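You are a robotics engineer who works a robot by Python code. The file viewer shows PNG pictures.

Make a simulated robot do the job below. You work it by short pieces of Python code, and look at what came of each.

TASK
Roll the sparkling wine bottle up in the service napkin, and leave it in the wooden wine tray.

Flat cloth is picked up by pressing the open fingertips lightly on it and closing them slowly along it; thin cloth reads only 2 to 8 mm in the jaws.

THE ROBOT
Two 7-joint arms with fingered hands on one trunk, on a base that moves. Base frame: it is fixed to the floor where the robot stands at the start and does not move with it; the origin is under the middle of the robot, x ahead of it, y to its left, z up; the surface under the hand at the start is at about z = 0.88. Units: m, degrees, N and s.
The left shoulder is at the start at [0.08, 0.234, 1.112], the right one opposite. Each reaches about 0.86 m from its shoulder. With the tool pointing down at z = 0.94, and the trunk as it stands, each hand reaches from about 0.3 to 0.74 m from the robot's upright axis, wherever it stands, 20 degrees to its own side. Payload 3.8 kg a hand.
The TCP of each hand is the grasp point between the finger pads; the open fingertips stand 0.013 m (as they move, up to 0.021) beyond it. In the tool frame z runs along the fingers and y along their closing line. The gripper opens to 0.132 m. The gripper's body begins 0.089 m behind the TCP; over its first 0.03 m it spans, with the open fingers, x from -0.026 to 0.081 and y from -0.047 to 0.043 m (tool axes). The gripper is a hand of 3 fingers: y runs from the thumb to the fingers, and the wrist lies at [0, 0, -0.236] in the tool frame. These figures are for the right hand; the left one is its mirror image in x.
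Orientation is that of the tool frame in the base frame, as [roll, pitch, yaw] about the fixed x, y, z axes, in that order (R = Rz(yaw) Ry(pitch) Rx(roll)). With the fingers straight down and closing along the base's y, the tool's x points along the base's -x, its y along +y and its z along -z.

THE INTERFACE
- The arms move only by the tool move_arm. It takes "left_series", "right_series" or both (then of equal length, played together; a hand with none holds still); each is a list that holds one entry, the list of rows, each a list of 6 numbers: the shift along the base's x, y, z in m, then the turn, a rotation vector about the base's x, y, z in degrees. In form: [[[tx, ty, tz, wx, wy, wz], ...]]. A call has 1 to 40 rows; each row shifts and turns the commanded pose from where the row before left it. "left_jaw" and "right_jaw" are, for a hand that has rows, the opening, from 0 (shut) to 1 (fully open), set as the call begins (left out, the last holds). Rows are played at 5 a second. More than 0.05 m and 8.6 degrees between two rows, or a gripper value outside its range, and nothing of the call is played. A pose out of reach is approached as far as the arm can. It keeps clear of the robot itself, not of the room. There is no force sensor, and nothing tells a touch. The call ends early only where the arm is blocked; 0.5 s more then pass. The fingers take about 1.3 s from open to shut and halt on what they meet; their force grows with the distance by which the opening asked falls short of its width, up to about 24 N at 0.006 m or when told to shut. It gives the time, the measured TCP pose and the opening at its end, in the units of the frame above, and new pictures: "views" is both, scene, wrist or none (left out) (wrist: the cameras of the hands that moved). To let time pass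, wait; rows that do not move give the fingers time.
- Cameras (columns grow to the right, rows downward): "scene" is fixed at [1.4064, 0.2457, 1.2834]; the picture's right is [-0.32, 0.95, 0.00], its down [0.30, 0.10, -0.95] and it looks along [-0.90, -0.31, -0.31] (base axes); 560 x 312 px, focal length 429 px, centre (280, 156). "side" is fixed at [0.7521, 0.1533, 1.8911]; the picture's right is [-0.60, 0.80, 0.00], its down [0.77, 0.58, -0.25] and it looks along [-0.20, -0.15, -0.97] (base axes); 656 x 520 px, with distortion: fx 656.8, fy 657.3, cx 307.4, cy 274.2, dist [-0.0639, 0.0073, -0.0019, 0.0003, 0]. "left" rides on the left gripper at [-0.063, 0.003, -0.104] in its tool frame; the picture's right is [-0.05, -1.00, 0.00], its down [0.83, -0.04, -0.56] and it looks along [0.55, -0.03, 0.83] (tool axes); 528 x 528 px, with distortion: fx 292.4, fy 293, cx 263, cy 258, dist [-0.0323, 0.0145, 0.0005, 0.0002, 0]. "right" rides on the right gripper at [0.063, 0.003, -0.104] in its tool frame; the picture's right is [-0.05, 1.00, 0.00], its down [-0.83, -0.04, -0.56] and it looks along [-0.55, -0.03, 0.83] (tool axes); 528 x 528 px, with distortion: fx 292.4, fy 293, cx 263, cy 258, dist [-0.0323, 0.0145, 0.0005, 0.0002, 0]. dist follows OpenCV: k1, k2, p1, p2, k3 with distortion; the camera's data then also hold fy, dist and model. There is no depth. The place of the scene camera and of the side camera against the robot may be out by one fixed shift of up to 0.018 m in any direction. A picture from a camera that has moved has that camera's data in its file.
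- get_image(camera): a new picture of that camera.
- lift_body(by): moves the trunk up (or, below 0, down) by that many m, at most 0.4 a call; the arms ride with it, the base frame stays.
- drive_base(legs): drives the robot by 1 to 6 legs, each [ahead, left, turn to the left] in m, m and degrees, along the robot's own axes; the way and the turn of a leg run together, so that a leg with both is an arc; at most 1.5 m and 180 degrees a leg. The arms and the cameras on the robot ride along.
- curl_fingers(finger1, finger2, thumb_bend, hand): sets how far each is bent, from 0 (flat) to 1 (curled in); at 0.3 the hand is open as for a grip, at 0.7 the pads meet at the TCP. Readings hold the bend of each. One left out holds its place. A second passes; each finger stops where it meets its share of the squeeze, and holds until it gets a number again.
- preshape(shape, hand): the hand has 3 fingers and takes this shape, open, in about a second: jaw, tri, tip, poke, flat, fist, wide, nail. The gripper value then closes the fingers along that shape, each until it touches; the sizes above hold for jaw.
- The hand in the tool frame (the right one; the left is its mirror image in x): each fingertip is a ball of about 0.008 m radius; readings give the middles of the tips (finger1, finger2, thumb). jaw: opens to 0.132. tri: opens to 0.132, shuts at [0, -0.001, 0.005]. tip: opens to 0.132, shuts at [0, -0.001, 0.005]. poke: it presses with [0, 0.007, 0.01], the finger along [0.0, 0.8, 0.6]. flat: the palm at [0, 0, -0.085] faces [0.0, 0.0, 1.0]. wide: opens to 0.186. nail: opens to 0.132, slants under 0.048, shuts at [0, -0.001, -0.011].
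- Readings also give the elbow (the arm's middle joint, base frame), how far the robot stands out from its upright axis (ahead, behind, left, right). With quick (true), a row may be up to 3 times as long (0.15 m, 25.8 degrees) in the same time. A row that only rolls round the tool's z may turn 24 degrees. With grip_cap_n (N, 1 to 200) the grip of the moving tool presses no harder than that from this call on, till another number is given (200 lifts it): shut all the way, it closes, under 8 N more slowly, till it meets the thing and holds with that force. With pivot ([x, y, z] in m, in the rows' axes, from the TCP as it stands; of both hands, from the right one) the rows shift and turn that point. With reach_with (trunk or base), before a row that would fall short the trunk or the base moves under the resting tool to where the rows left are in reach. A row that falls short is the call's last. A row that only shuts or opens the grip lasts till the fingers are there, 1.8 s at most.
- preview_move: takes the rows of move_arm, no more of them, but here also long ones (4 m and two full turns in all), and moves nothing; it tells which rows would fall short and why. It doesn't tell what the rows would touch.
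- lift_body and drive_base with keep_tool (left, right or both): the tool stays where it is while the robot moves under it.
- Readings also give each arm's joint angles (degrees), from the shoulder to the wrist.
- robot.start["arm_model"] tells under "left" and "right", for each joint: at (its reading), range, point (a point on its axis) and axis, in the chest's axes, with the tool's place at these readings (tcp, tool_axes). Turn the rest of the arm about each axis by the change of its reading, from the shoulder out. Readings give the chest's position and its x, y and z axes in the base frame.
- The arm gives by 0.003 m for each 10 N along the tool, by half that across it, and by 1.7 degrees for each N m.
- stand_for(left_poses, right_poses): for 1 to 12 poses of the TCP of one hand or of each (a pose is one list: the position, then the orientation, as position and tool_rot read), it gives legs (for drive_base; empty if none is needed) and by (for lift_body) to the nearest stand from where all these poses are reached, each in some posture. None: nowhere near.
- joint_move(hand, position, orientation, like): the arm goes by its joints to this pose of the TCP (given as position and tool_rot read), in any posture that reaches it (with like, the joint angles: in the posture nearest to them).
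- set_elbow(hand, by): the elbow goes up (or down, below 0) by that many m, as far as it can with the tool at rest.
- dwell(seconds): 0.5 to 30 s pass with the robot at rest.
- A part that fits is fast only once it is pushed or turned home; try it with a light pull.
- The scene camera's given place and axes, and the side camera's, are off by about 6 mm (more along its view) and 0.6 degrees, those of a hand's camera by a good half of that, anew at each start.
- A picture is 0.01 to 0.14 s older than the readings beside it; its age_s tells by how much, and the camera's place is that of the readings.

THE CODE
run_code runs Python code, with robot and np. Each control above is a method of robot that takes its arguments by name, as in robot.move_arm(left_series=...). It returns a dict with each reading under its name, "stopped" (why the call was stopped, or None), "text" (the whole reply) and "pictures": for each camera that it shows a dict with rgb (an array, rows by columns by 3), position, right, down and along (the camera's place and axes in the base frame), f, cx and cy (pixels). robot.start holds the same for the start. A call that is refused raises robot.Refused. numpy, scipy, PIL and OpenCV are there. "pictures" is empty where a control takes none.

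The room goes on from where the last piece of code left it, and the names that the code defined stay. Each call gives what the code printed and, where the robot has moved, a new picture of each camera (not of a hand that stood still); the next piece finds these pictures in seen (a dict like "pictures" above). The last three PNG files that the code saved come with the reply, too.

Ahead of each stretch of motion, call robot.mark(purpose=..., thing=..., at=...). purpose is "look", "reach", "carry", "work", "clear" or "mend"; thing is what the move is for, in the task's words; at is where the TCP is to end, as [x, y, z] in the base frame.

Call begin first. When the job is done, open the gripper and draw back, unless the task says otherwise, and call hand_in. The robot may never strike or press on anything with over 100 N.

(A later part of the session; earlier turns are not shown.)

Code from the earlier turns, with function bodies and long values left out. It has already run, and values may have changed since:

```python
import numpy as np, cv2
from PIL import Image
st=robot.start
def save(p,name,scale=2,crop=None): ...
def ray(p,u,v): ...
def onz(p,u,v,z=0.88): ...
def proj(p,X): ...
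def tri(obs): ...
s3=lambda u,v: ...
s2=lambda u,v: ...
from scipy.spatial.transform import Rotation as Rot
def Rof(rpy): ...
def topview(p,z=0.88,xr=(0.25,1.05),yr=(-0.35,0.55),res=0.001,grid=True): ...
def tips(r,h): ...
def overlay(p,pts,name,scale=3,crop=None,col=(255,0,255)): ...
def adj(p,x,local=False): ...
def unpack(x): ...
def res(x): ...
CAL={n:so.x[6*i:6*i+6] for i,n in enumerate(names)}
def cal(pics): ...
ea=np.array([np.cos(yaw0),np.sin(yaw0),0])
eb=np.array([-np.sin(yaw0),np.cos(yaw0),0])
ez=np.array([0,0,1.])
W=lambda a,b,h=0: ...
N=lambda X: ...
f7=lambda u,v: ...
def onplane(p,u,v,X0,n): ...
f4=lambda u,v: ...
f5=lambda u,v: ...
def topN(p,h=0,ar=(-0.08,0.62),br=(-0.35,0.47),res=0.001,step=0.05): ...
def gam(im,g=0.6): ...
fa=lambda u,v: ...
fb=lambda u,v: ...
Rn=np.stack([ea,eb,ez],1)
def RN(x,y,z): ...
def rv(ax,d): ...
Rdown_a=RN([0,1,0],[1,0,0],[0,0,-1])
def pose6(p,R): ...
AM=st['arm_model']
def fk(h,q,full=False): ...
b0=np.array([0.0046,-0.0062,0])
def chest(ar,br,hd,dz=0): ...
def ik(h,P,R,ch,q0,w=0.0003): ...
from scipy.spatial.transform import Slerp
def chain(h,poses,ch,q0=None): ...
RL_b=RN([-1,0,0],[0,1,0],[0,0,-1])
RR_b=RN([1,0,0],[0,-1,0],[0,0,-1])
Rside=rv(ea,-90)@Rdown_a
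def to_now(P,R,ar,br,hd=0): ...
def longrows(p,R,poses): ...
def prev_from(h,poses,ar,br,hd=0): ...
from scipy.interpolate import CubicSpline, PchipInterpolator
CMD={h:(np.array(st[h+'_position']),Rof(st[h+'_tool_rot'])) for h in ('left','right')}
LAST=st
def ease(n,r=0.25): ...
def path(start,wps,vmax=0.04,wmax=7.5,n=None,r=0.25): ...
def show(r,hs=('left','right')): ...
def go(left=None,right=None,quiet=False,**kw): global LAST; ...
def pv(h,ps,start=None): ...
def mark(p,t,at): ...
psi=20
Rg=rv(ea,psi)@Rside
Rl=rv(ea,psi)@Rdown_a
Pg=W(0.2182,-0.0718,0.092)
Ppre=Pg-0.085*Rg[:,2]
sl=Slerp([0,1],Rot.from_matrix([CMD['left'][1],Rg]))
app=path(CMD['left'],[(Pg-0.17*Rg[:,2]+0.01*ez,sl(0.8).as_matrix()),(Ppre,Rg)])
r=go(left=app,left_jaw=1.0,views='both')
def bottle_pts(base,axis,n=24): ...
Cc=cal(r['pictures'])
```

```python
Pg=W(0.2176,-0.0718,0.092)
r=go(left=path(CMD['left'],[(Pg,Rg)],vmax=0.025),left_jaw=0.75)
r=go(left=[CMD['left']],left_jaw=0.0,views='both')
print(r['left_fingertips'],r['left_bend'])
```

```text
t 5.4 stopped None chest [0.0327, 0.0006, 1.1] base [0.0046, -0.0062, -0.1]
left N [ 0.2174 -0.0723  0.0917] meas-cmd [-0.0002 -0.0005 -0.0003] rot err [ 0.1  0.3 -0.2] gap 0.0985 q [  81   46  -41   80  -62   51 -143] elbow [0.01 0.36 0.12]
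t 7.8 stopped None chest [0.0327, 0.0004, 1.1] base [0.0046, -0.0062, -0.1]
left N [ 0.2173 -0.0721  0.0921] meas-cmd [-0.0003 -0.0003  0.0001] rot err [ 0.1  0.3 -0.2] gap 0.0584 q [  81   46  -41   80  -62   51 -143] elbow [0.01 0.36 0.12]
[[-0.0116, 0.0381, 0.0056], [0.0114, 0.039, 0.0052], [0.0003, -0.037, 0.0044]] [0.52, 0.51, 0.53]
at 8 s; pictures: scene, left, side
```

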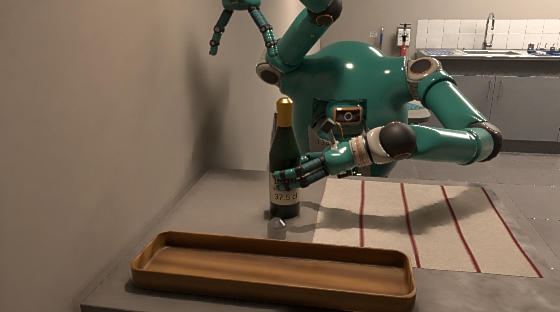

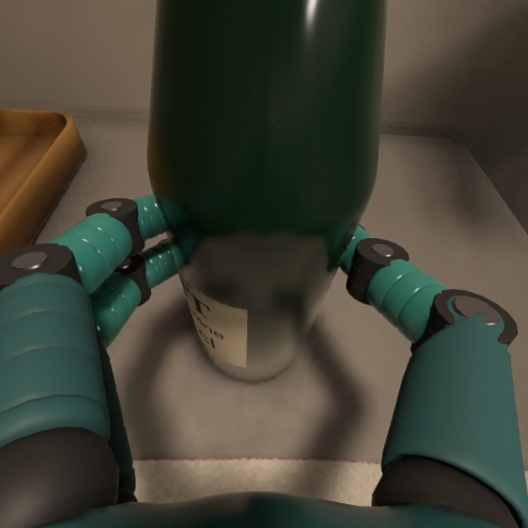

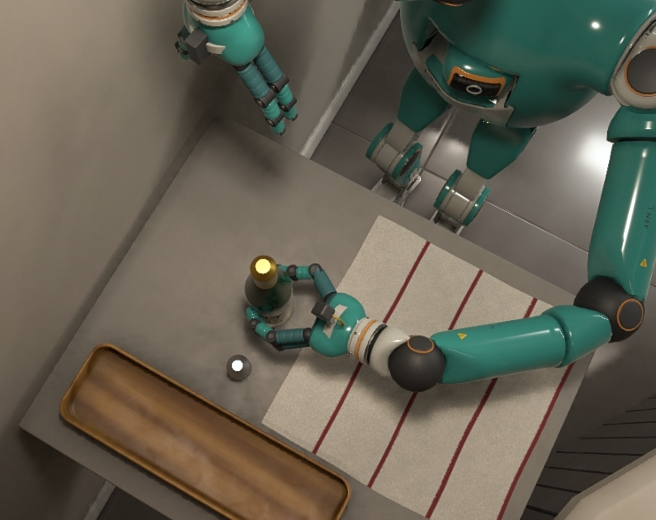

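```python
A0=0.185
Plat=W(A0,0.201,0.055)
ps=path(CMD['left'],[(W(0.2176,-0.068,0.125),rv(ea,3)@Rg),(W(0.203,0.06,0.135),rv(ea,45)@Rg),(W(A0+0.001,0.185,0.085),rv(ea,86)@Rg),(Plat,Rl)],vmax=0.03,wmax=6)
print(len(ps))
for p,R in ps[::3]:
    ax=R@Rg.T@ez;print(N(p),'low',round((p-0.094*ax)[2]-0.032*np.sqrt(max(0,1-ax[2]**2))-0.88,3))
mark('carry','sparkling wine bottle',W(A0,0.201,0.034))
r=go(left=ps,views='both')
print(r['left_fingertips'])
Cc=cal(r['pictures'])
def held(r):
    p=np.array(r['left_position']);R=Rof(r['left_tool_rot']);ax=R@Rg.T@ez;return p-0.094*ax,ax
bp=bottle_pts(*held(r))
overlay(Cc['scene'],bp,'a.png',5,(320,100,540,270));overlay(Cc['side'],bp,'b.png',3,(280,220,620,500));
```

```text
22
[ 0.2176 -0.0716  0.0955] low 0.001
[ 0.2175 -0.0657  0.1262] low 0.03
[ 0.2132 -0.0233  0.1326] low 0.033
[0.2055 0.0398 0.1349] low 0.041
[0.1982 0.0945 0.1309] low 0.052
[0.1902 0.1485 0.1102] low 0.055
[0.1856 0.1903 0.078 ] low 0.042
[0.185 0.201 0.055] low 0.023
t 13.3 stopped None chest [0.0332, 0.0007, 1.1] base [0.0046, -0.0062, -0.1]
left N [0.1846 0.201  0.0552] meas-cmd [-0.0004  0.      0.0002] rot err [-0.2 -0.  -0. ] gap 0.058 q [ 118   60  -86   88  -87  102 -119] elbow [0.02 0.37 0.3 ]
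[[-0.0116, 0.0381, 0.0056], [0.0114, 0.039, 0.0052], [0.0003, -0.037, 0.0044]]
Traceback (most recent call last):
  File "code15", line 15, in <module>
    overlay(Cc['scene'],bp,'a.png',5,(320,100,540,270));overlay(Cc['side'],bp,'b.png',3,(280,220,620,500));
                                                                ~~^^^^^^^^
KeyError: 'side'
at 13 s; pictures: scene, left, side, a.png
```

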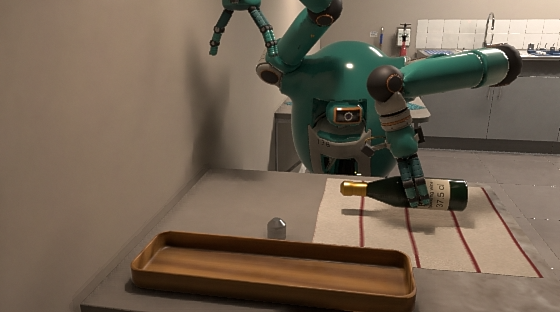

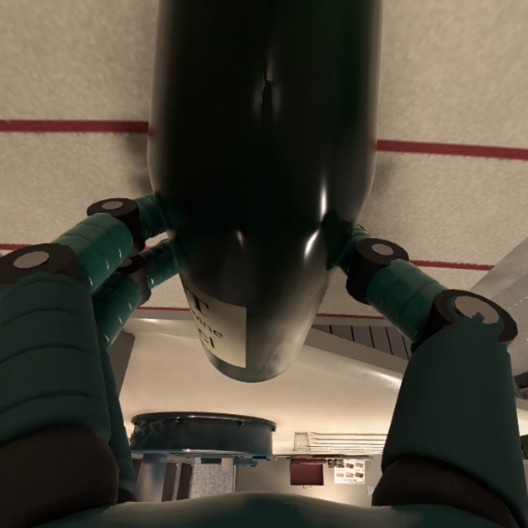

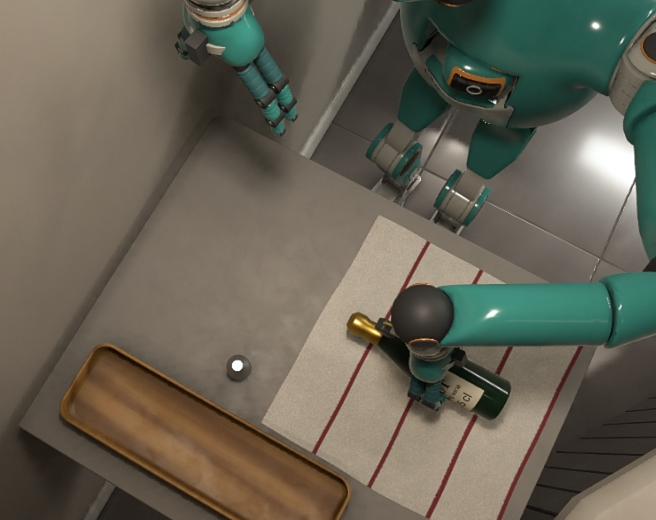

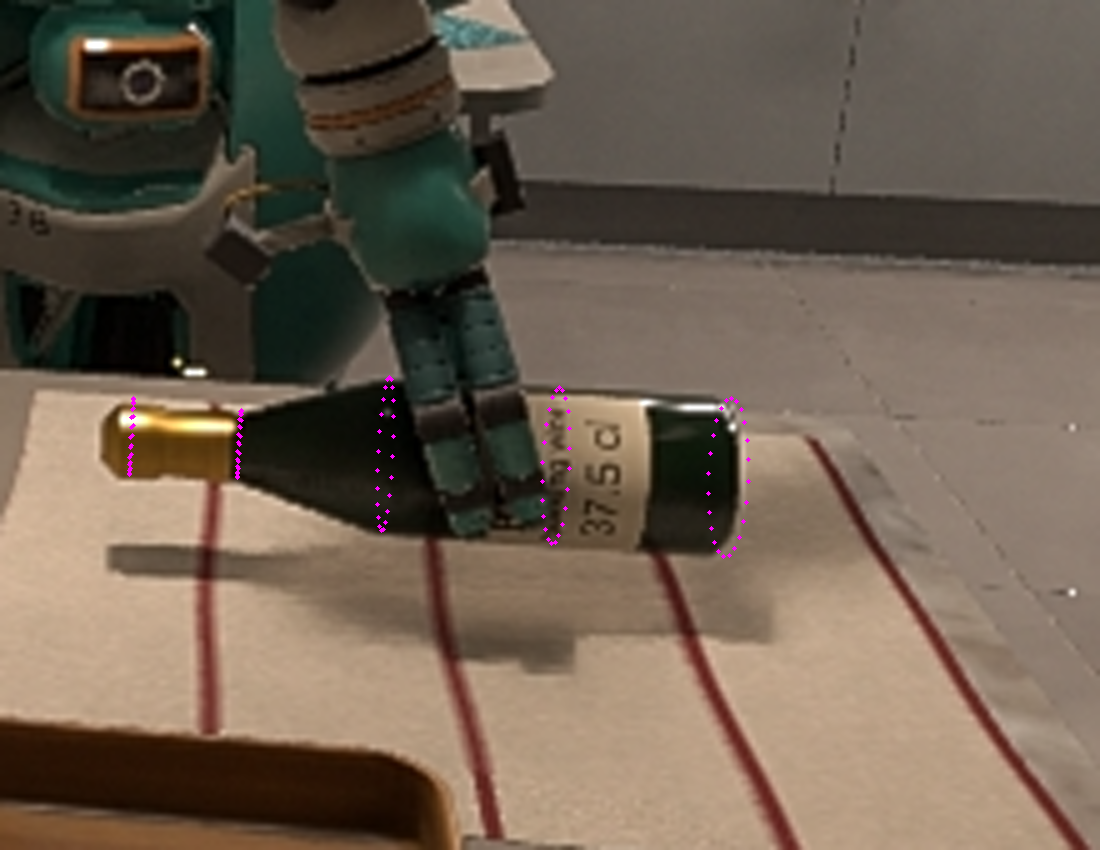

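```python
Cc=cal(seen)
Image.fromarray(topN(Cc['side'],0.055,ar=(-0.05,0.42),br=(-0.05,0.42),res=0.0005)).save('a.png')
r=go(left=path(CMD['left'],[(W(A0,0.201,0.0335),Rl)],vmax=0.007,r=0.4),views='both')
print(r['left_fingertips'])
```

```text
t 14.8 stopped None chest [0.0331, 0.0007, 1.1] base [0.0046, -0.0062, -0.1]
left N [0.186  0.2005 0.034 ] meas-cmd [ 0.001  -0.0005  0.0005] rot err [-0.2 -0.  -0. ] gap 0.058 q [ 116   59  -86   89  -88  100 -119] elbow [0.02 0.37 0.29]
[[-0.0116, 0.0381, 0.0056], [0.0114, 0.039, 0.0052], [0.0003, -0.037, 0.0044]]
at 15 s; pictures: scene, left, side, a.png
```

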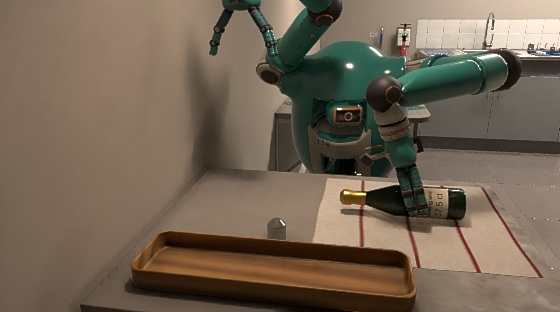

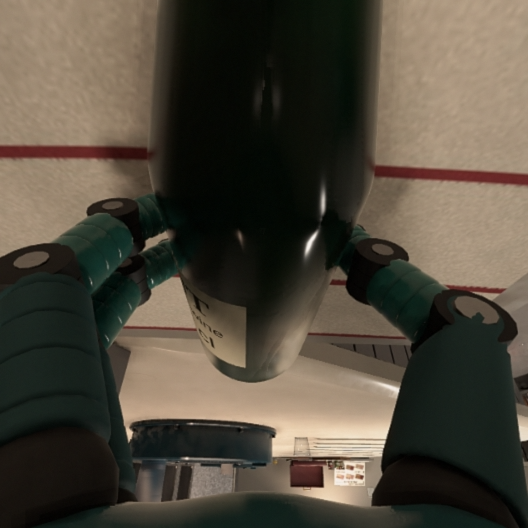

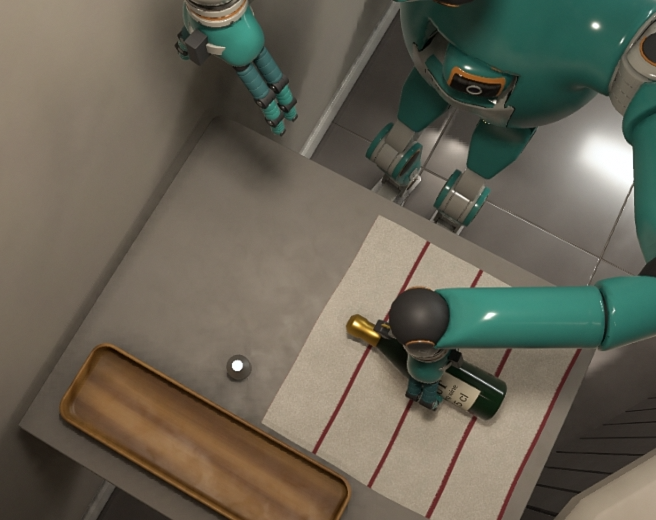

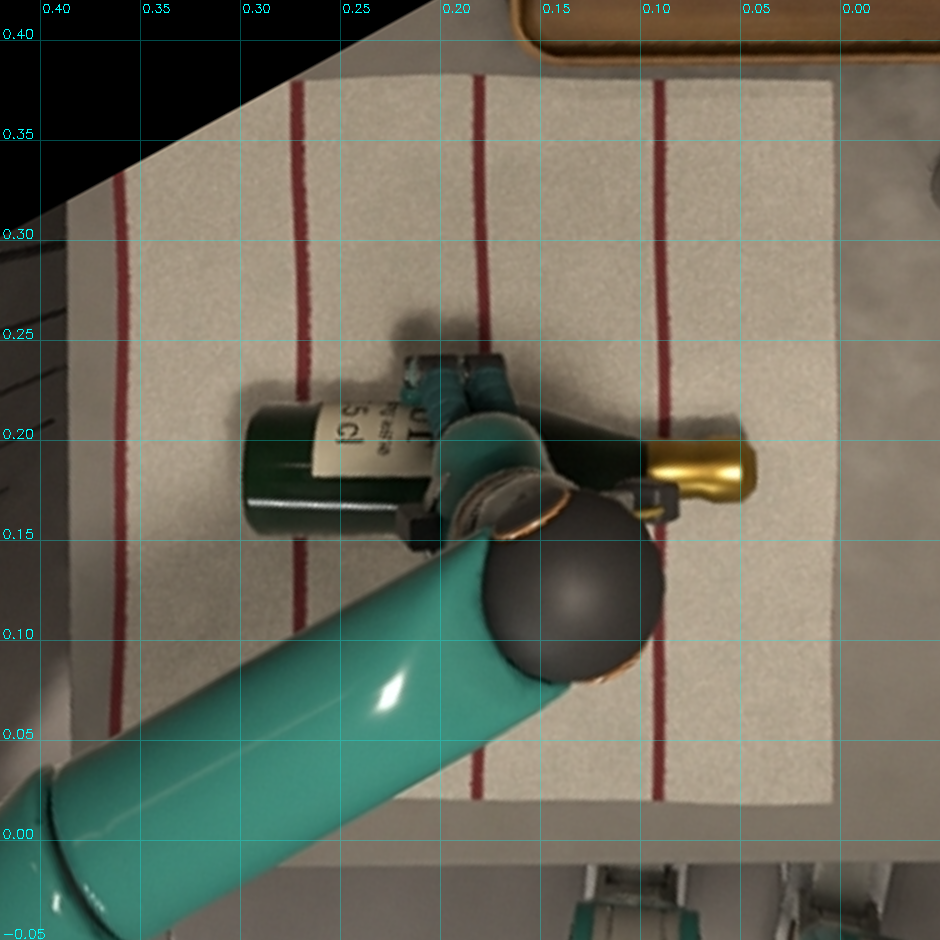

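```python
r=go(left=[(W(A0,0.201,0.032),Rl),(W(A0,0.201,0.0305),Rl)],views='both')
print(r['left_fingertips'])
save(r['pictures']['scene'],'a.png',6,(330,160,490,240))
```

```text
t 15.3 stopped None chest [0.0329, 0.0007, 1.1001] base [0.0046, -0.0062, -0.1]
left N [0.1852 0.2012 0.033 ] meas-cmd [0.0002 0.0002 0.0025] rot err [-0.3 -0.1  0.1] gap 0.058 q [ 115   59  -86   89  -88  100 -119] elbow [0.02 0.37 0.29]
[[-0.0116, 0.0381, 0.0056], [0.0114, 0.039, 0.0052], [0.0003, -0.037, 0.0044]]
at 15 s; pictures: scene, side, a.png
```

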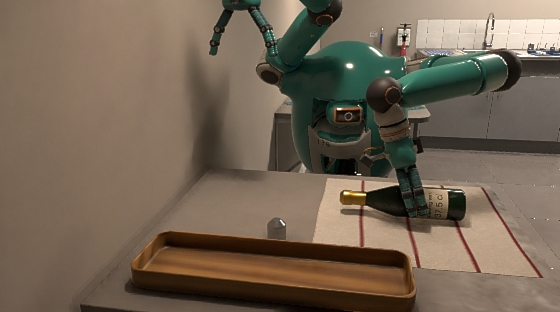

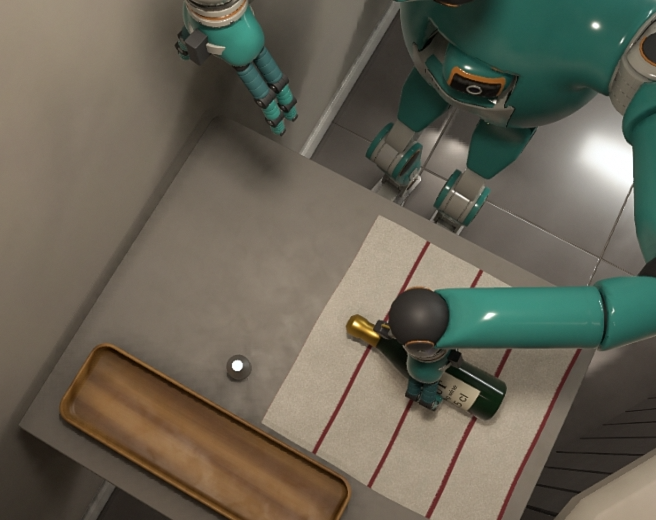

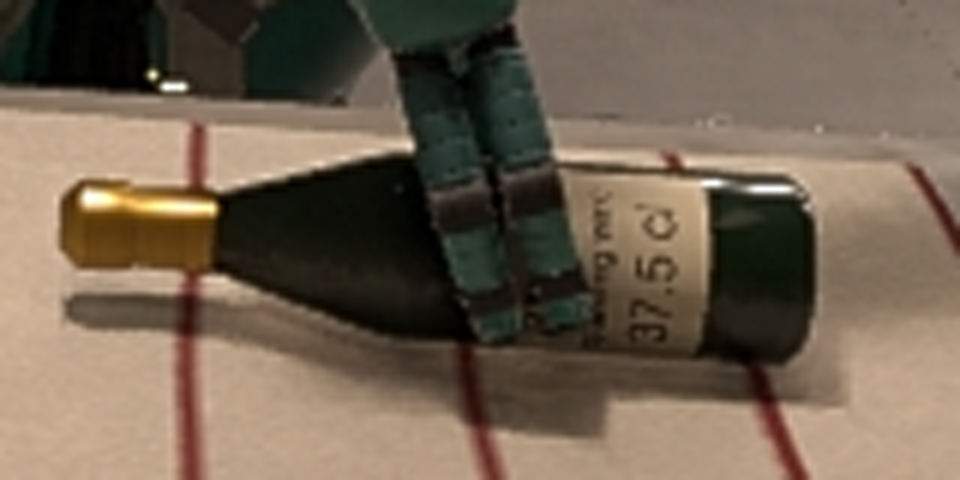

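```python
mark('clear','sparkling wine bottle',W(A0,0.17,0.13))
r=go(left=[(W(A0,0.201,0.032),Rl),(W(A0,0.201,0.033),Rl),(W(A0,0.201,0.034),Rl)],left_jaw=0.65,views='both')
print(r['left_fingertips'],r['left_bend'])
def snap(*cs):
    out={}
    for c in cs: out[c]=adj(robot.get_image(camera=c)['pictures'][c],CAL[c])
    return out
S=snap('side','left')
Image.fromarray(topN(S['side'],0.033,ar=(-0.05,0.42),br=(-0.05,0.42),res=0.0005)).save('a.png')
```

```text
t 17.0 stopped None chest [0.0326, 0.0005, 1.1001] base [0.0046, -0.0062, -0.1]
left N [0.1852 0.1997 0.0347] meas-cmd [ 0.0002 -0.0013  0.0007] rot err [-0.3 -0.1  0.1] gap 0.083 q [ 116   60  -86   89  -88  100 -119] elbow [0.02 0.37 0.29]
[[-0.0118, 0.0509, 0.0055], [0.0123, 0.0507, 0.0046], [0.0, -0.052, 0.0048]] [0.44, 0.44, 0.46]
at 17 s; pictures: scene, left, side, a.png
```

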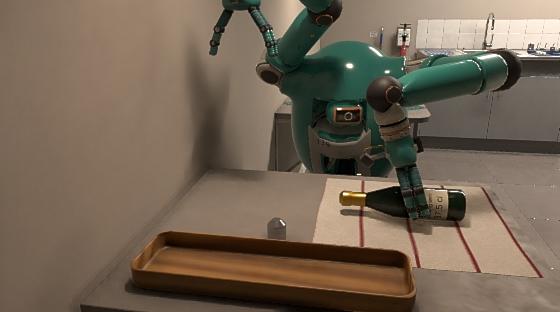

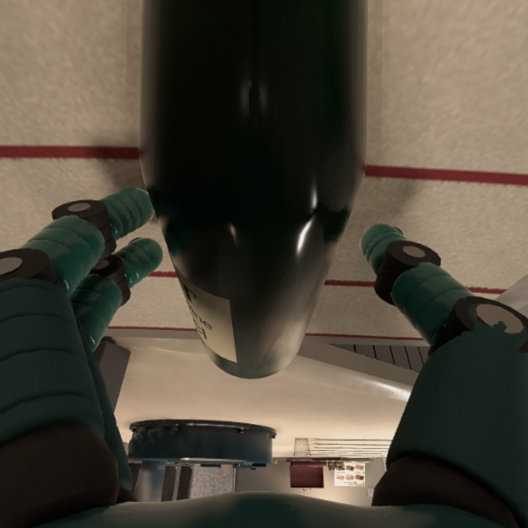

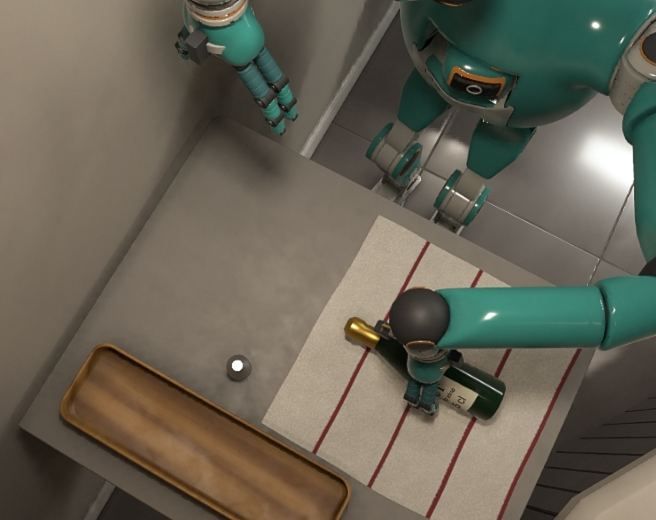

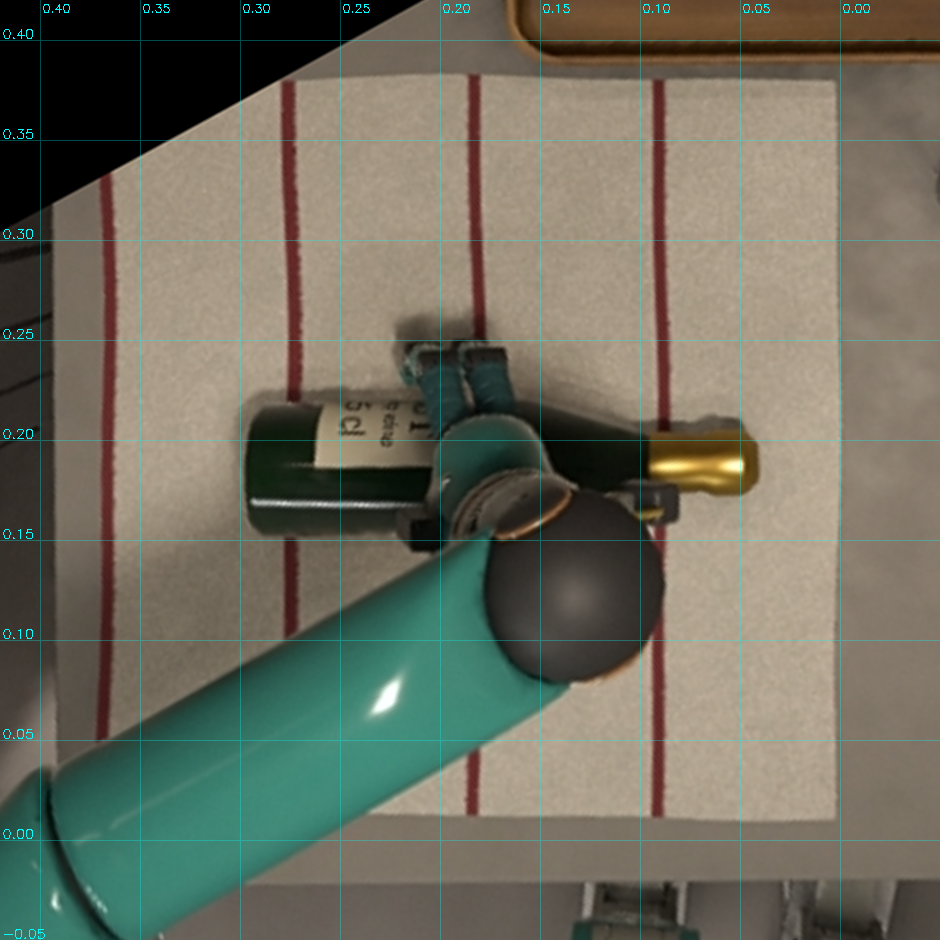

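```python
import time
r1=robot.get_image(camera='left');time.sleep(1.0);r2=robot.get_image(camera='left')
def edges(im,row=60):
    g=im[row-3:row+4].mean(axis=(0,2));d=np.where(g<70)[0];return d.min(),d.max()
print(r1.get('time_s'),r2.get('time_s'),edges(r['pictures']['left']['rgb']),edges(r1['pictures']['left']['rgb']),edges(r2['pictures']['left']['rgb']))
AR,BR=-0.345,0.19
Pw,Rw=to_now(W(0.02,0.345,0.11),RL_b,AR,BR)
print(N(Pw))
sl=Slerp([0,1],Rot.from_matrix([Rl,Rw]))
wd=path(CMD['left'],[(W(0.185,0.19,0.09),Rl),(W(0.10,0.17,0.125),sl(0.45).as_matrix()),(Pw,Rw)])
print(len(wd));pv('left',wd);
```

```text
None None (np.int64(145), np.int64(360)) (np.int64(143), np.int64(363)) (np.int64(143), np.int64(363))
[-0.0041  0.1298  0.11  ]
20
every row is in reach
left fingertips at the last pose, as now bent (base frame): [[0.383, 0.199, 0.985], [0.359, 0.199, 0.985], [0.371, 0.096, 0.986]]
at 17 s; pictures: scene, side
```

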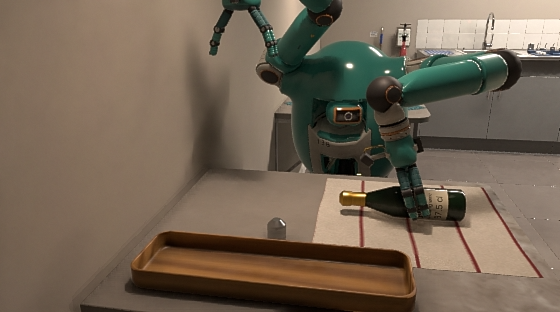

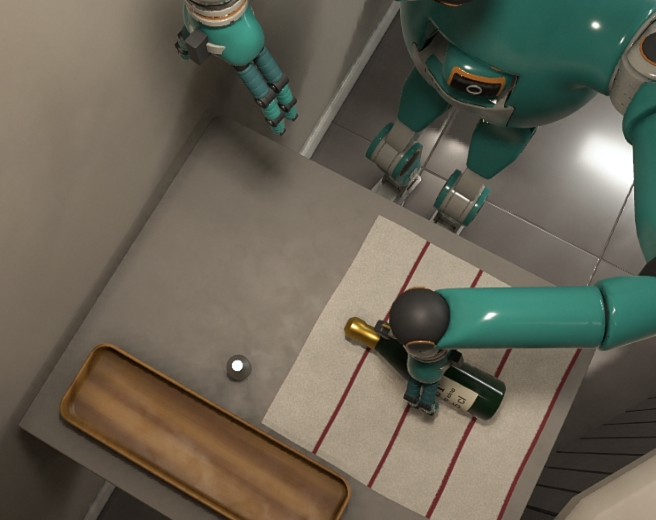

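```python
wd=path(CMD['left'],[(W(0.187,0.19,0.09),Rl),(W(0.10,0.17,0.125),sl(0.45).as_matrix()),(Pw,Rw)])
mark('clear','sparkling wine bottle',Pw)
r=go(left=wd)
def leg_to(r,ar,br,hd):
    x,y,th=r['robot x, y, heading'];B=W(ar,br);d=np.array([B[0]-x,B[1]-y,0]);dth=hd+7.8-th
    k=np.sinc(np.radians(dth)/2/np.pi);v=rv(ez,th+dth/2).T@d/k
    return [float(v[0]),float(v[1]),float(dth)]
def sync(r):
    for h in ('left','right'): CMD[h]=(np.array(r[h+'_position']),Rof(r[h+'_tool_rot']))
leg=leg_to(r,AR,BR,0);print(leg)
mark('reach','service napkin',W(0.02,0.345,0.11))
r=robot.drive_base(legs=[leg]);sync(r);LAST=r;show(r)
x,y,th=r['robot x, y, heading'];print(N([x,y,0.88]),th-7.8,r['stands out'])
```

```text
t 21.5 stopped None chest [0.0326, 0.0006, 1.1001] base [0.0046, -0.0062, -0.1]
left N [-0.0037  0.1303  0.1104] meas-cmd [0.0004 0.0005 0.0004] rot err [0.2 0.1 0.3] gap 0.083 q [135  74 -89 128 -65  83 -10] elbow [-0.04  0.42  0.37]
[0.030648023722851813, 0.1661703018024996, 7.8999999999999995]
t 23.6 stopped None chest [0.0528, 0.1696, 1.1004] base [0.0222, 0.1665, 8.3]
left N [0.0215 0.3432 0.1095] meas-cmd [0. 0. 0.] rot err [0. 0. 0.] gap 0.083 q [135  74 -89 128 -65  83 -10] elbow [-0.06  0.63  0.37]
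right N [0.1296 0.025  0.326 ] meas-cmd [0. 0. 0.] rot err [0. 0. 0.] gap 0.1319 q [164 -10 110  78  61 115  53] elbow [-0.1   0.16  0.42]
[-0.3461  0.1952  0.    ] 0.5000000000000009 [0.53, 0.28, 0.503, 0.313]
at 24 s; pictures: scene, right, left, side
```

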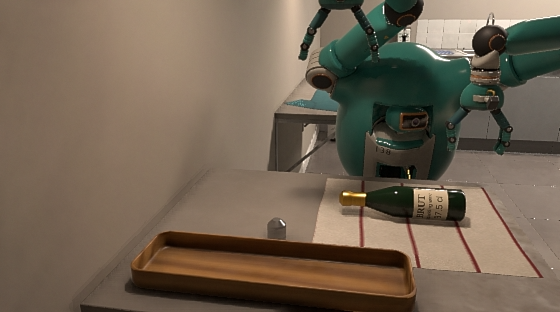

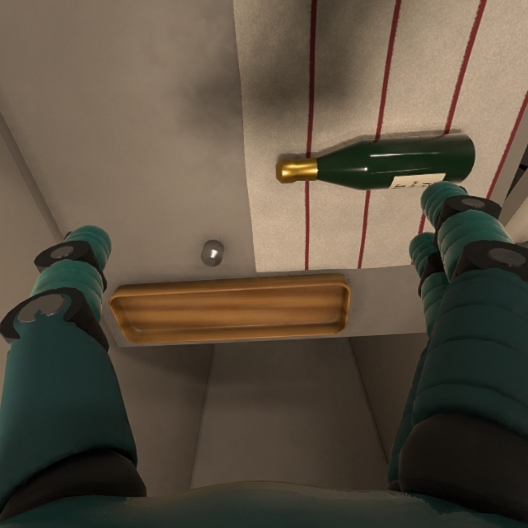

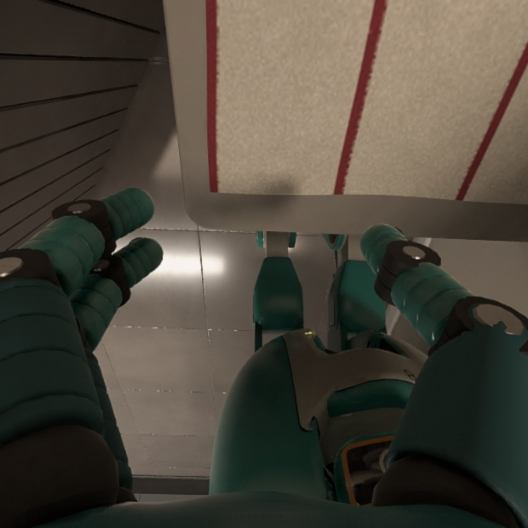

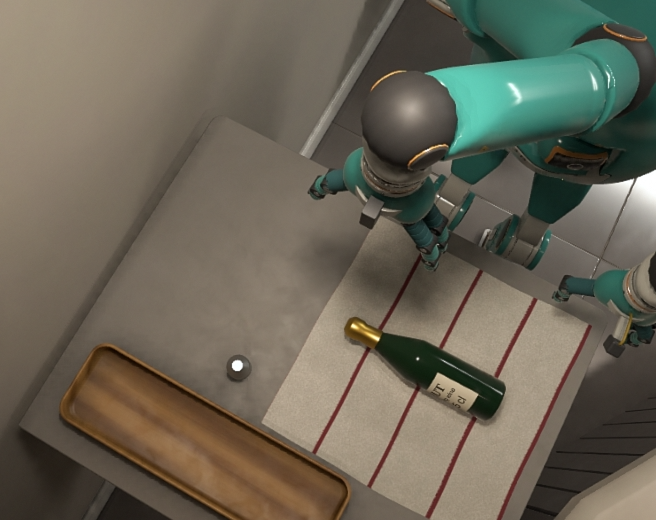

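```python
Cc=cal(seen)
print('left corner',N(onz(Cc['left'],210,192.5,0.881)),'stripe3',N(onz(Cc['left'],338.5,194,0.881)),'stripe2',N(onz(Cc['left'],461,199,0.881)))
print('right cam far corner',N(onz(Cc['right'],256,271.5,0.881)))
def chest_now(r): return np.array(r['chest position']),np.array(r['chest axes']).T
ch=chest_now(LAST)
for wp in [(0.02,0.035,0.16),(0.04,0.035,0.16)]:
  for qn in ([135,74,-89,128,-65,83,-10],[145,74,-105,128,-65,83,-10]):
    q1,e,er,el=ik('right',W(*wp),RR_b,ch,np.array(qn,float));print(wp,np.round(q1),round(e,4),el)
Image.fromarray(topN(Cc['side'],0.001,ar=(-0.05,0.42),br=(-0.05,0.42),res=0.0005)).save('a.png')
```

```text
left corner [-0.0031  0.3804  0.001 ] stripe3 [0.001  0.2819 0.001 ] stripe2 [0.0027 0.1851 0.001 ]
right cam far corner [0.3789 0.0002 0.001 ]
(0.02, 0.035, 0.16) [140.  77. -86. 125. -59.  89. -14.] 0.0 [-0.075  -0.2484  0.3869]
(0.02, 0.035, 0.16) [150.  77. -98. 125. -57.  84. -17.] 0.0 [-0.0901 -0.2426  0.4124]
(0.04, 0.035, 0.16) [139.  76. -86. 121. -60.  89. -16.] 0.0 [-0.0683 -0.2435  0.3847]
(0.04, 0.035, 0.16) [149.  76. -99. 121. -58.  84. -19.] 0.0 [-0.0828 -0.2373  0.4106]
at 24 s; pictures: a.png
```

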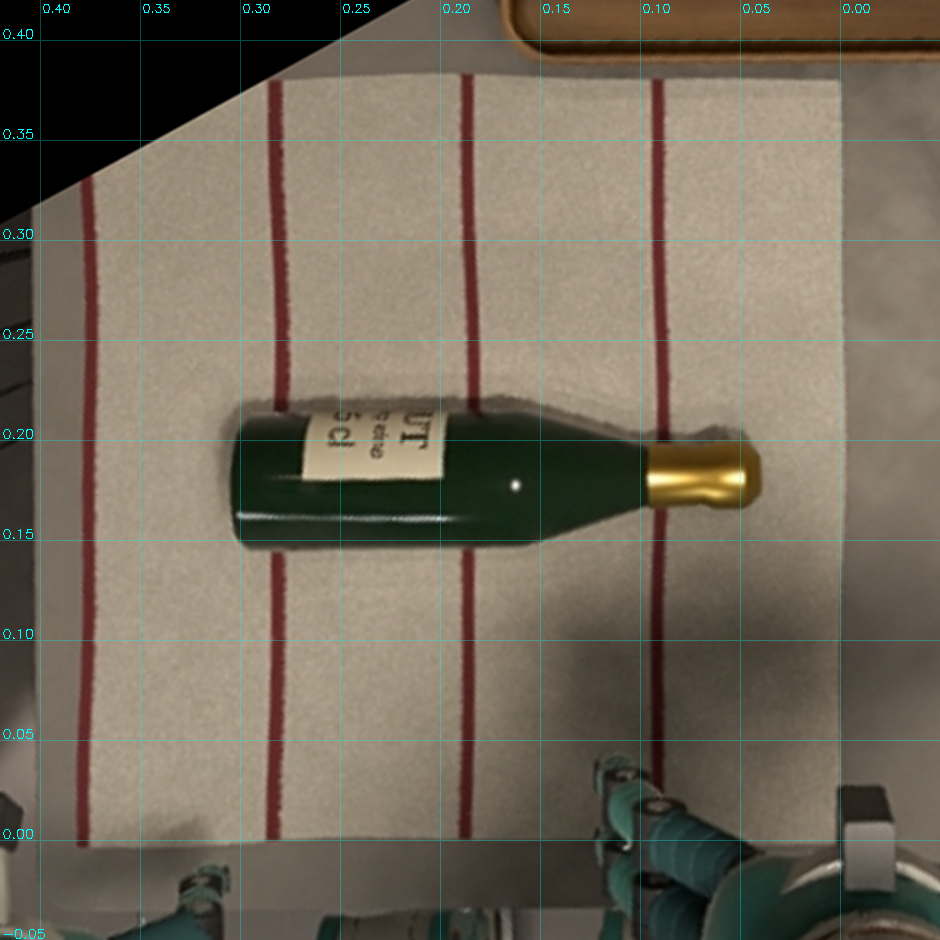

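```python
Pr=W(0.025,0.04,0.15)
q1,e,er,el=ik('right',Pr,RR_b,ch,np.array([140,76,-88,124,-60,87,-14.]));print(np.round(q1),el)
mark('reach','service napkin',Pr)
p6=pose6(Pr,RR_b)
try:
    r=robot.joint_move(hand='right',position=p6[:3],orientation=p6[3:],like=[float(v) for v in q1])
    CMD['right']=(Pr,RR_b);LAST=r;show(r);print(r['text'])
except robot.Refused as ex: print('REFUSED',ex)
```

```text
[140.  76. -88. 125. -60.  87. -14.] [-0.0705 -0.2434  0.388 ]
REFUSED it found no way there; nothing moved
at 24 s; pictures: scene, side
```

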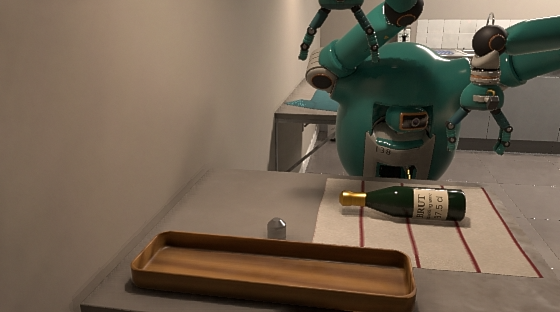

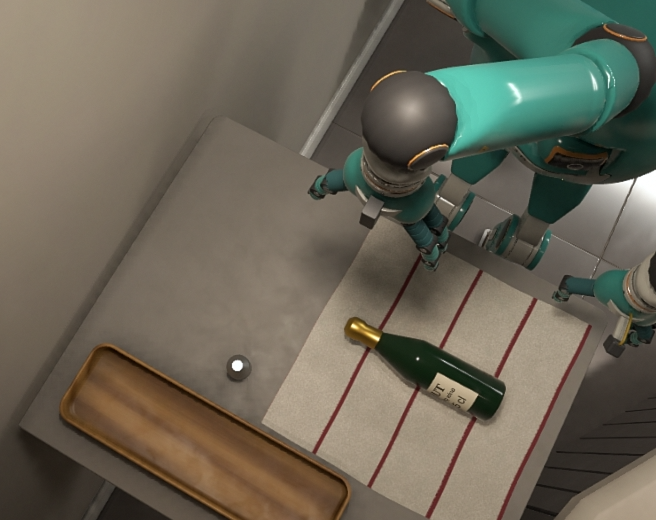

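```python
def pvq(h,ps,start=None):
    try: r=robot.preview_move(**{h+'_series':[longrows(*(start or CMD[h]),ps)]})
    except robot.Refused as ex: return 'REF '+str(ex)
    return r['text'].split('\n')[0]
t0=time.time()
Ppin=W(0.02,0.035,0.016)
for (a,b,hh) in [(0.2,0.03,0.3),(0.25,0.03,0.2),(0.3,0.05,0.3),(0.15,0.05,0.25)]:
  for pitch in (30,50,70):
    for yaw in (60,100):
        Rv=rv(eb,-pitch)@rv(ez,yaw)@RL_b
        t=pvq('right',[(W(a,b,hh),Rv),(W(0.05,0.04,0.13),RR_b),(Ppin,RR_b)])
        print((a,b,hh),pitch,yaw,t[:150])
  if time.time()-t0>100: break
print(time.time()-t0)
```

```text
(0.2, 0.03, 0.3) 30 60 right hand would fall short: row 2, 3 (row 2: joint 1, 2 at its end (1 is at the shoulder); short by 0.062 m and 32.0 degrees; another posture of the 
(0.2, 0.03, 0.3) 30 100 right hand would fall short: row 2, 3 (row 2: joint 1, 2 at its end (1 is at the shoulder); short by 0.099 m and 37.0 degrees; another posture of the 
(0.2, 0.03, 0.3) 50 60 right hand would fall short: row 1, 2, 3 (row 1: joint 1, 2 at its end (1 is at the shoulder); short by 0.035 m and 37.0 degrees; another posture of t
(0.2, 0.03, 0.3) 50 100 right hand would fall short: row 1, 2, 3 (row 1: joint 1, 2 at its end (1 is at the shoulder); short by 0.04 m and 59.0 degrees; another posture of th
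(0.2, 0.03, 0.3) 70 60 right hand would fall short: row 1, 2, 3 (row 1: joint 1, 2 at its end (1 is at the shoulder); short by 0.049 m and 60.0 degrees; another posture of t
(0.2, 0.03, 0.3) 70 100 right hand would fall short: row 1, 2, 3 (row 1: joint 1, 2 at its end (1 is at the shoulder); short by 0.052 m and 82.0 degrees; another posture of t
(0.25, 0.03, 0.2) 30 60 right hand would fall short: row 2, 3 (row 2: joint 1, 2 at its end (1 is at the shoulder); short by 0.044 m and 24.0 degrees; another posture of the 
(0.25, 0.03, 0.2) 30 100 right hand would fall short: row 2, 3 (row 2: joint 1, 2 at its end (1 is at the shoulder); short by 0.062 m and 24.0 degrees; another posture of the 
(0.25, 0.03, 0.2) 50 60 right hand would fall short: row 1, 2, 3 (row 1: joint 1, 2 at its end (1 is at the shoulder); short by 0.084 m and 37.0 degrees; another posture of t
(0.25, 0.03, 0.2) 50 100 right hand would fall short: row 1, 2, 3 (row 1: joint 1, 2 at its end (1 is at the shoulder); short by 0.097 m and 61.0 degrees; another posture of t
(0.25, 0.03, 0.2) 70 60 right hand would fall short: row 1, 2, 3 (row 1: joint 1, 2 at its end (1 is at the shoulder); short by 0.117 m and 61.0 degrees; another posture of t
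(0.25, 0.03, 0.2) 70 100 right hand would fall short: row 1, 2, 3 (row 1: joint 1, 2 at its end (1 is at the shoulder); short by 0.123 m and 82.0 degrees; another posture of t
(0.3, 0.05, 0.3) 30 60 right hand would fall short: row 2, 3 (row 2: joint 1, 2 at its end (1 is at the shoulder); short by 0.054 m and 21.0 degrees; another posture of the 
(0.3, 0.05, 0.3) 30 100 right hand would fall short: row 2, 3 (row 2: joint 1, 2 at its end (1 is at the shoulder); short by 0.07 m and 19.0 degrees; another posture of the a
(0.3, 0.05, 0.3) 50 60 right hand would fall short: row 2, 3 (row 2: joint 1, 2 at its end (1 is at the shoulder); short by 0.048 m and 20.0 degrees; another posture of the 
(0.3, 0.05, 0.3) 50 100 right hand would fall short: row 2, 3 (row 2: joint 1, 2 at its end (1 is at the shoulder); short by 0.084 m and 25.0 degrees; another posture of the 
(0.3, 0.05, 0.3) 70 60 right hand would fall short: row 1, 2, 3 (row 1: joint 1, 2 at its end (1 is at the shoulder); short by 0.094 m and 49.0 degrees; another posture of t
(0.3, 0.05, 0.3) 70 100 right hand would fall short: row 1, 2, 3 (row 1: joint 1, 2 at its end (1 is at the shoulder); short by 0.102 m and 70.0 degrees; another posture of t
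(0.15, 0.05, 0.25) 30 60 right hand would fall short: row 1, 2, 3 (row 1: joint 1, 2 at its end (1 is at the shoulder); short by 0.037 m and 30.0 degrees; another posture of t
(0.15, 0.05, 0.25) 30 100 right hand would fall short: row 1, 2, 3 (row 1: joint 1, 2 at its end (1 is at the shoulder); short by 0.041 m and 52.0 degrees; another posture of t
(0.15, 0.05, 0.25) 50 60 right hand would fall short: row 1, 2, 3 (row 1: joint 1, 2 at its end (1 is at the shoulder); short by 0.054 m and 50.0 degrees; another posture of t
(0.15, 0.05, 0.25) 50 100 right hand would fall short: row 1, 2, 3 (row 1: joint 1, 2 at its end (1 is at the shoulder); short by 0.057 m and 74.0 degrees; another posture of t
(0.15, 0.05, 0.25) 70 60 right hand would fall short: row 1, 2, 3 (row 1: joint 1, 2 at its end (1 is at the shoulder); short by 0.062 m and 66.0 degrees; another posture of t
(0.15, 0.05, 0.25) 70 100 right hand would fall short: row 1, 2, 3 (row 1: joint 1, 2 at its end (1 is at the shoulder); short by 0.063 m and 89.0 degrees; another posture of t
9.144351243972778
at 24 s; pictures: scene, side
```

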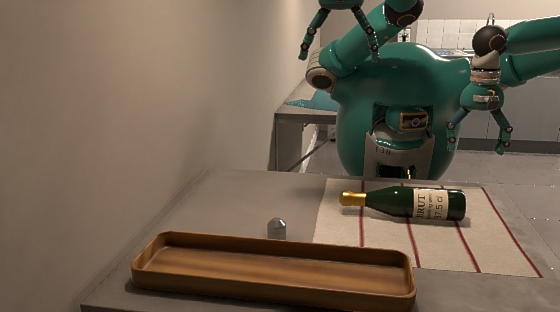

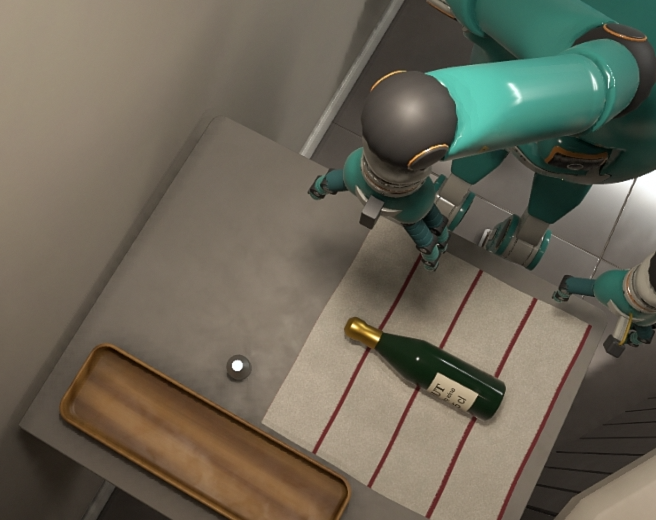

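```python
from scipy.optimize import minimize
def fkb(h,Q):
    m=AM[h];n=len(Q);R=np.tile(np.eye(3),(n,1,1));t=np.zeros((n,3));pts=[]
    for i in range(7):
        p=np.array(m['point'][i]);ax=np.array(m['axis'][i]);ax=ax/np.linalg.norm(ax)
        pts.append(R@p+t)
        Ri=Rot.from_rotvec(np.radians(Q[:,i]-m['at'][i])[:,None]*ax).as_matrix()
        t=np.einsum('nij,nj->ni',R,p-Ri@p)+t;R=R@Ri
    return R@np.array(m['tcp'])+t,R@np.array(m['tool_axes']).T,np.stack(pts,1)
q0=np.array(LAST['right_joint angles']);ts=np.linspace(0,1,21)[:,None]
def sweep(q1):
    P,R,pts=fkb('right',q0+(q1-q0)*ts);P=N(ch[0]+P@ch[1].T);el=N(ch[0]+pts[:,3]@ch[1].T);wr=N(ch[0]+pts[:,5]@ch[1].T);R=Rn.T@ch[1]@R
    d=P[-1]-P[0];u=np.clip((P-P[0])@d/(d@d+1e-9),0,1);dev=np.linalg.norm(P-P[0]-u[:,None]*d,axis=1).max()
    return P,R,el,wr,dev
goal=np.array([0.02,0.035,0.06]);Rgoal=Rn.T@RR_b
def cost(q1,j3max):
    P,R,el,wr,dev=sweep(q1)
    L=np.linalg.norm(np.diff(P,axis=0),axis=1).sum()+np.linalg.norm(P[-1]-goal)
    rot=(Rot.from_matrix(R[1:])*Rot.from_matrix(R[:-1]).inv()).magnitude().sum()+Rot.from_matrix(R[-1]@Rgoal.T).magnitude()
    pen=max(0,dev-0.165)+max(0,min(P[0,2],P[-1,2])-0.035-P[:,2].min())+max(0,0.15-P[:,2].min())+max(0,-0.2-P[:,1].min())+max(0,-0.23-el[:,1].min())+max(0,-0.23-wr[:,1].min())+max(0,0.11-el[:,2].min())+max(0,0.14-wr[:,2].min())+max(0,P[:,1].max()-0.17)+max(0,q1[2]-j3max)/200+max(0,q1[4]+20)/200
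    return L+0.08*rot+20*pen
rg=np.array(AM['right']['range']);bd=[(a+8,b-8) for a,b in rg];bd[3]=(25,135)
rng=np.random.default_rng(0);out=[]
for j3max in (-20,-50):
  res_=[]
  for k in range(10):
    x0=np.array([rng.uniform(70,130),rng.uniform(10,70),rng.uniform(-80,j3max),rng.uniform(30,90),rng.uniform(-90,-20),rng.uniform(40,100),rng.uniform(-60,40)])
    s=minimize(cost,x0,args=(j3max,),method='Nelder-Mead',bounds=bd,options=dict(maxfev=900,xatol=0.3,fatol=1e-3,adaptive=True));res_.append((s.fun,s.x))
  res_.sort(key=lambda z:z[0])
  for f,x in res_[:3]:
    P,R,el,wr,dev=sweep(x);print(j3max,round(f,3),np.round(x),'end',np.round(P[-1],2),'z',np.round(R[-1][:,2],2),'dev',round(dev,3),'elbow',np.round(el[-1],2));out.append(x)
```

```text
-20 1.694 [ 95. -15. -24. 135. -20. 107. -60.] end [-0.3   0.06  0.23] z [-0.57 -0.53 -0.63] dev 0.183 elbow [-0.03  0.15  0.11]
-20 3.585 [ 88.  23. -20.  42. -20. 107. -29.] end [0.17 0.17 0.25] z [-0.62  0.63  0.47] dev 0.267 elbow [ 0.03 -0.06  0.11]
-20 3.594 [ 88.  23. -20.  42. -20. 107. -75.] end [0.18 0.17 0.25] z [-0.62  0.63  0.47] dev 0.267 elbow [ 0.03 -0.06  0.11]
-50 2.101 [ 96. -15. -50. 135. -20. 107.  -7.] end [-0.31  0.05  0.19] z [-0.28 -0.81 -0.52] dev 0.201 elbow [-0.04  0.15  0.11]
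-50 2.119 [ 96. -15. -50. 134. -20. 107. -14.] end [-0.31  0.05  0.19] z [-0.29 -0.81 -0.51] dev 0.202 elbow [-0.04  0.15  0.11]
-50 2.119 [ 96. -15. -50. 134. -20. 107.  -4.] end [-0.31  0.05  0.19] z [-0.29 -0.81 -0.51] dev 0.202 elbow [-0.04  0.15  0.11]
at 24 s; pictures: none, as the robot has not moved
```

```python
Rgoal=Rn.T@RL_b
qd,e,er,el=ik('right',W(0.025,0.04,0.15),RL_b,ch,np.array([140,76,-88,124,120,-87,-14.]));P,R,el,wr,dev=sweep(qd);print('direct',np.round(qd),dev);print(np.c_[P,wr,el][::2])
def cost2(q1,j3max):
    P,R,el,wr,dev=sweep(q1)
    L=np.linalg.norm(np.diff(P,axis=0),axis=1).sum()+np.linalg.norm(P[-1]-goal)
    rot=(Rot.from_matrix(R[1:])*Rot.from_matrix(R[:-1]).inv()).magnitude().sum()+Rot.from_matrix(R[-1]@Rgoal.T).magnitude()
    pen=max(0,dev-0.17)+max(0,min(P[0,2],P[-1,2])-0.035-P[:,2].min())+max(0,0.15-P[:,2].min())+max(0,-0.22-P[:,1].min())+max(0,-0.23-el[:,1].min())+max(0,-0.24-wr[:,1].min())+max(0,0.11-el[:,2].min())+max(0,0.14-wr[:,2].min())+max(0,P[:,1].max()-0.2)+max(0,q1[2]-j3max)/200+max(0,q1[5]+25)/200+max(0,0.0-P[:,0].min())
    return L+0.08*rot+20*pen
out=[]
for j3max in (-10,-40):
  res_=[]
  for k in range(10):
    x0=np.array([rng.uniform(70,130),rng.uniform(10,70),rng.uniform(-80,j3max),rng.uniform(30,90),rng.uniform(60,150),rng.uniform(-100,-30),rng.uniform(-60,40)])
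    s=minimize(cost2,x0,args=(j3max,),method='Nelder-Mead',bounds=bd,options=dict(maxfev=1000,xatol=0.3,fatol=1e-3,adaptive=True));res_.append((s.fun,s.x))
  res_.sort(key=lambda z:z[0])
  for f,x in res_[:3]:
    P,R,el,wr,dev=sweep(x);print(j3max,round(f,3),np.round(x),'end',np.round(P[-1],2),'z',np.round(R[-1][:,2],2),'dev',round(dev,3),'elbow',np.round(el[-1],2));out.append(x)
```

```text
direct [140.  76. -88. 125. 120. -87. -14.] 0.761957087862459
[[ 0.1288  0.0261  0.3261  0.1289  0.0259  0.5625 -0.0964  0.1644  0.423 ]
 [ 0.1577 -0.1444  0.4202  0.0556 -0.077   0.6225 -0.0781  0.1227  0.4445]
 [ 0.0784 -0.3074  0.546  -0.0415 -0.1393  0.6611 -0.0644  0.0802  0.4594]
 [-0.0993 -0.3854  0.6754 -0.14   -0.1526  0.6817 -0.0546  0.0383  0.468 ]
 [-0.3022 -0.3215  0.7773 -0.2167 -0.1203  0.6874 -0.0475 -0.0023  0.4709]
 [-0.4292 -0.1263  0.8221 -0.2538 -0.0572  0.6796 -0.0425 -0.042   0.4685]
 [-0.4129  0.1162  0.7876 -0.2437  0.015   0.6571 -0.0395 -0.0812  0.461 ]
 [-0.2673  0.2916  0.6678 -0.1916  0.0734  0.6174 -0.0392 -0.121   0.4488]
 [-0.0827  0.323   0.4852 -0.1138  0.1003  0.5582 -0.043  -0.1615  0.4322]
 [ 0.0328  0.2146  0.2916 -0.0336  0.0878  0.4798 -0.0528 -0.2027  0.4116]
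 [ 0.025   0.04    0.15    0.025   0.04    0.3864 -0.0705 -0.2434  0.388 ]]
-10 2.05 [123.  45. -10.  25. 155. -25.  49.] end [ 0.41 -0.12  0.68] z [0.59 0.25 0.77] dev 0.169 elbow [ 0.02 -0.13  0.34]
-10 2.097 [123.  45. -10.  25. 156. -25. -44.] end [ 0.41 -0.11  0.68] z [0.59 0.25 0.77] dev 0.17 elbow [ 0.03 -0.12  0.34]
-10 2.099 [123.  45. -10.  27. 156. -26.   5.] end [ 0.4  -0.1   0.69] z [0.55 0.28 0.79] dev 0.17 elbow [ 0.02 -0.12  0.34]
-40 7.193 [ 98.  23. -40.  25. 156. -25.  50.] end [0.51 0.19 0.16] z [0.74 0.67 0.07] dev 0.42 elbow [ 0.05 -0.04  0.16]
-40 7.262 [ 97.  26. -40.  26. 156. -25.  40.] end [0.52 0.15 0.16] z [0.76 0.64 0.07] dev 0.422 elbow [ 0.05 -0.06  0.16]
-40 7.328 [ 95.  33. -40.  26. 156. -25. -66.] end [0.54 0.06 0.15] z [0.83 0.55 0.05] dev 0.426 elbow [ 0.04 -0.09  0.16]
at 24 s; pictures: none, as the robot has not moved
```

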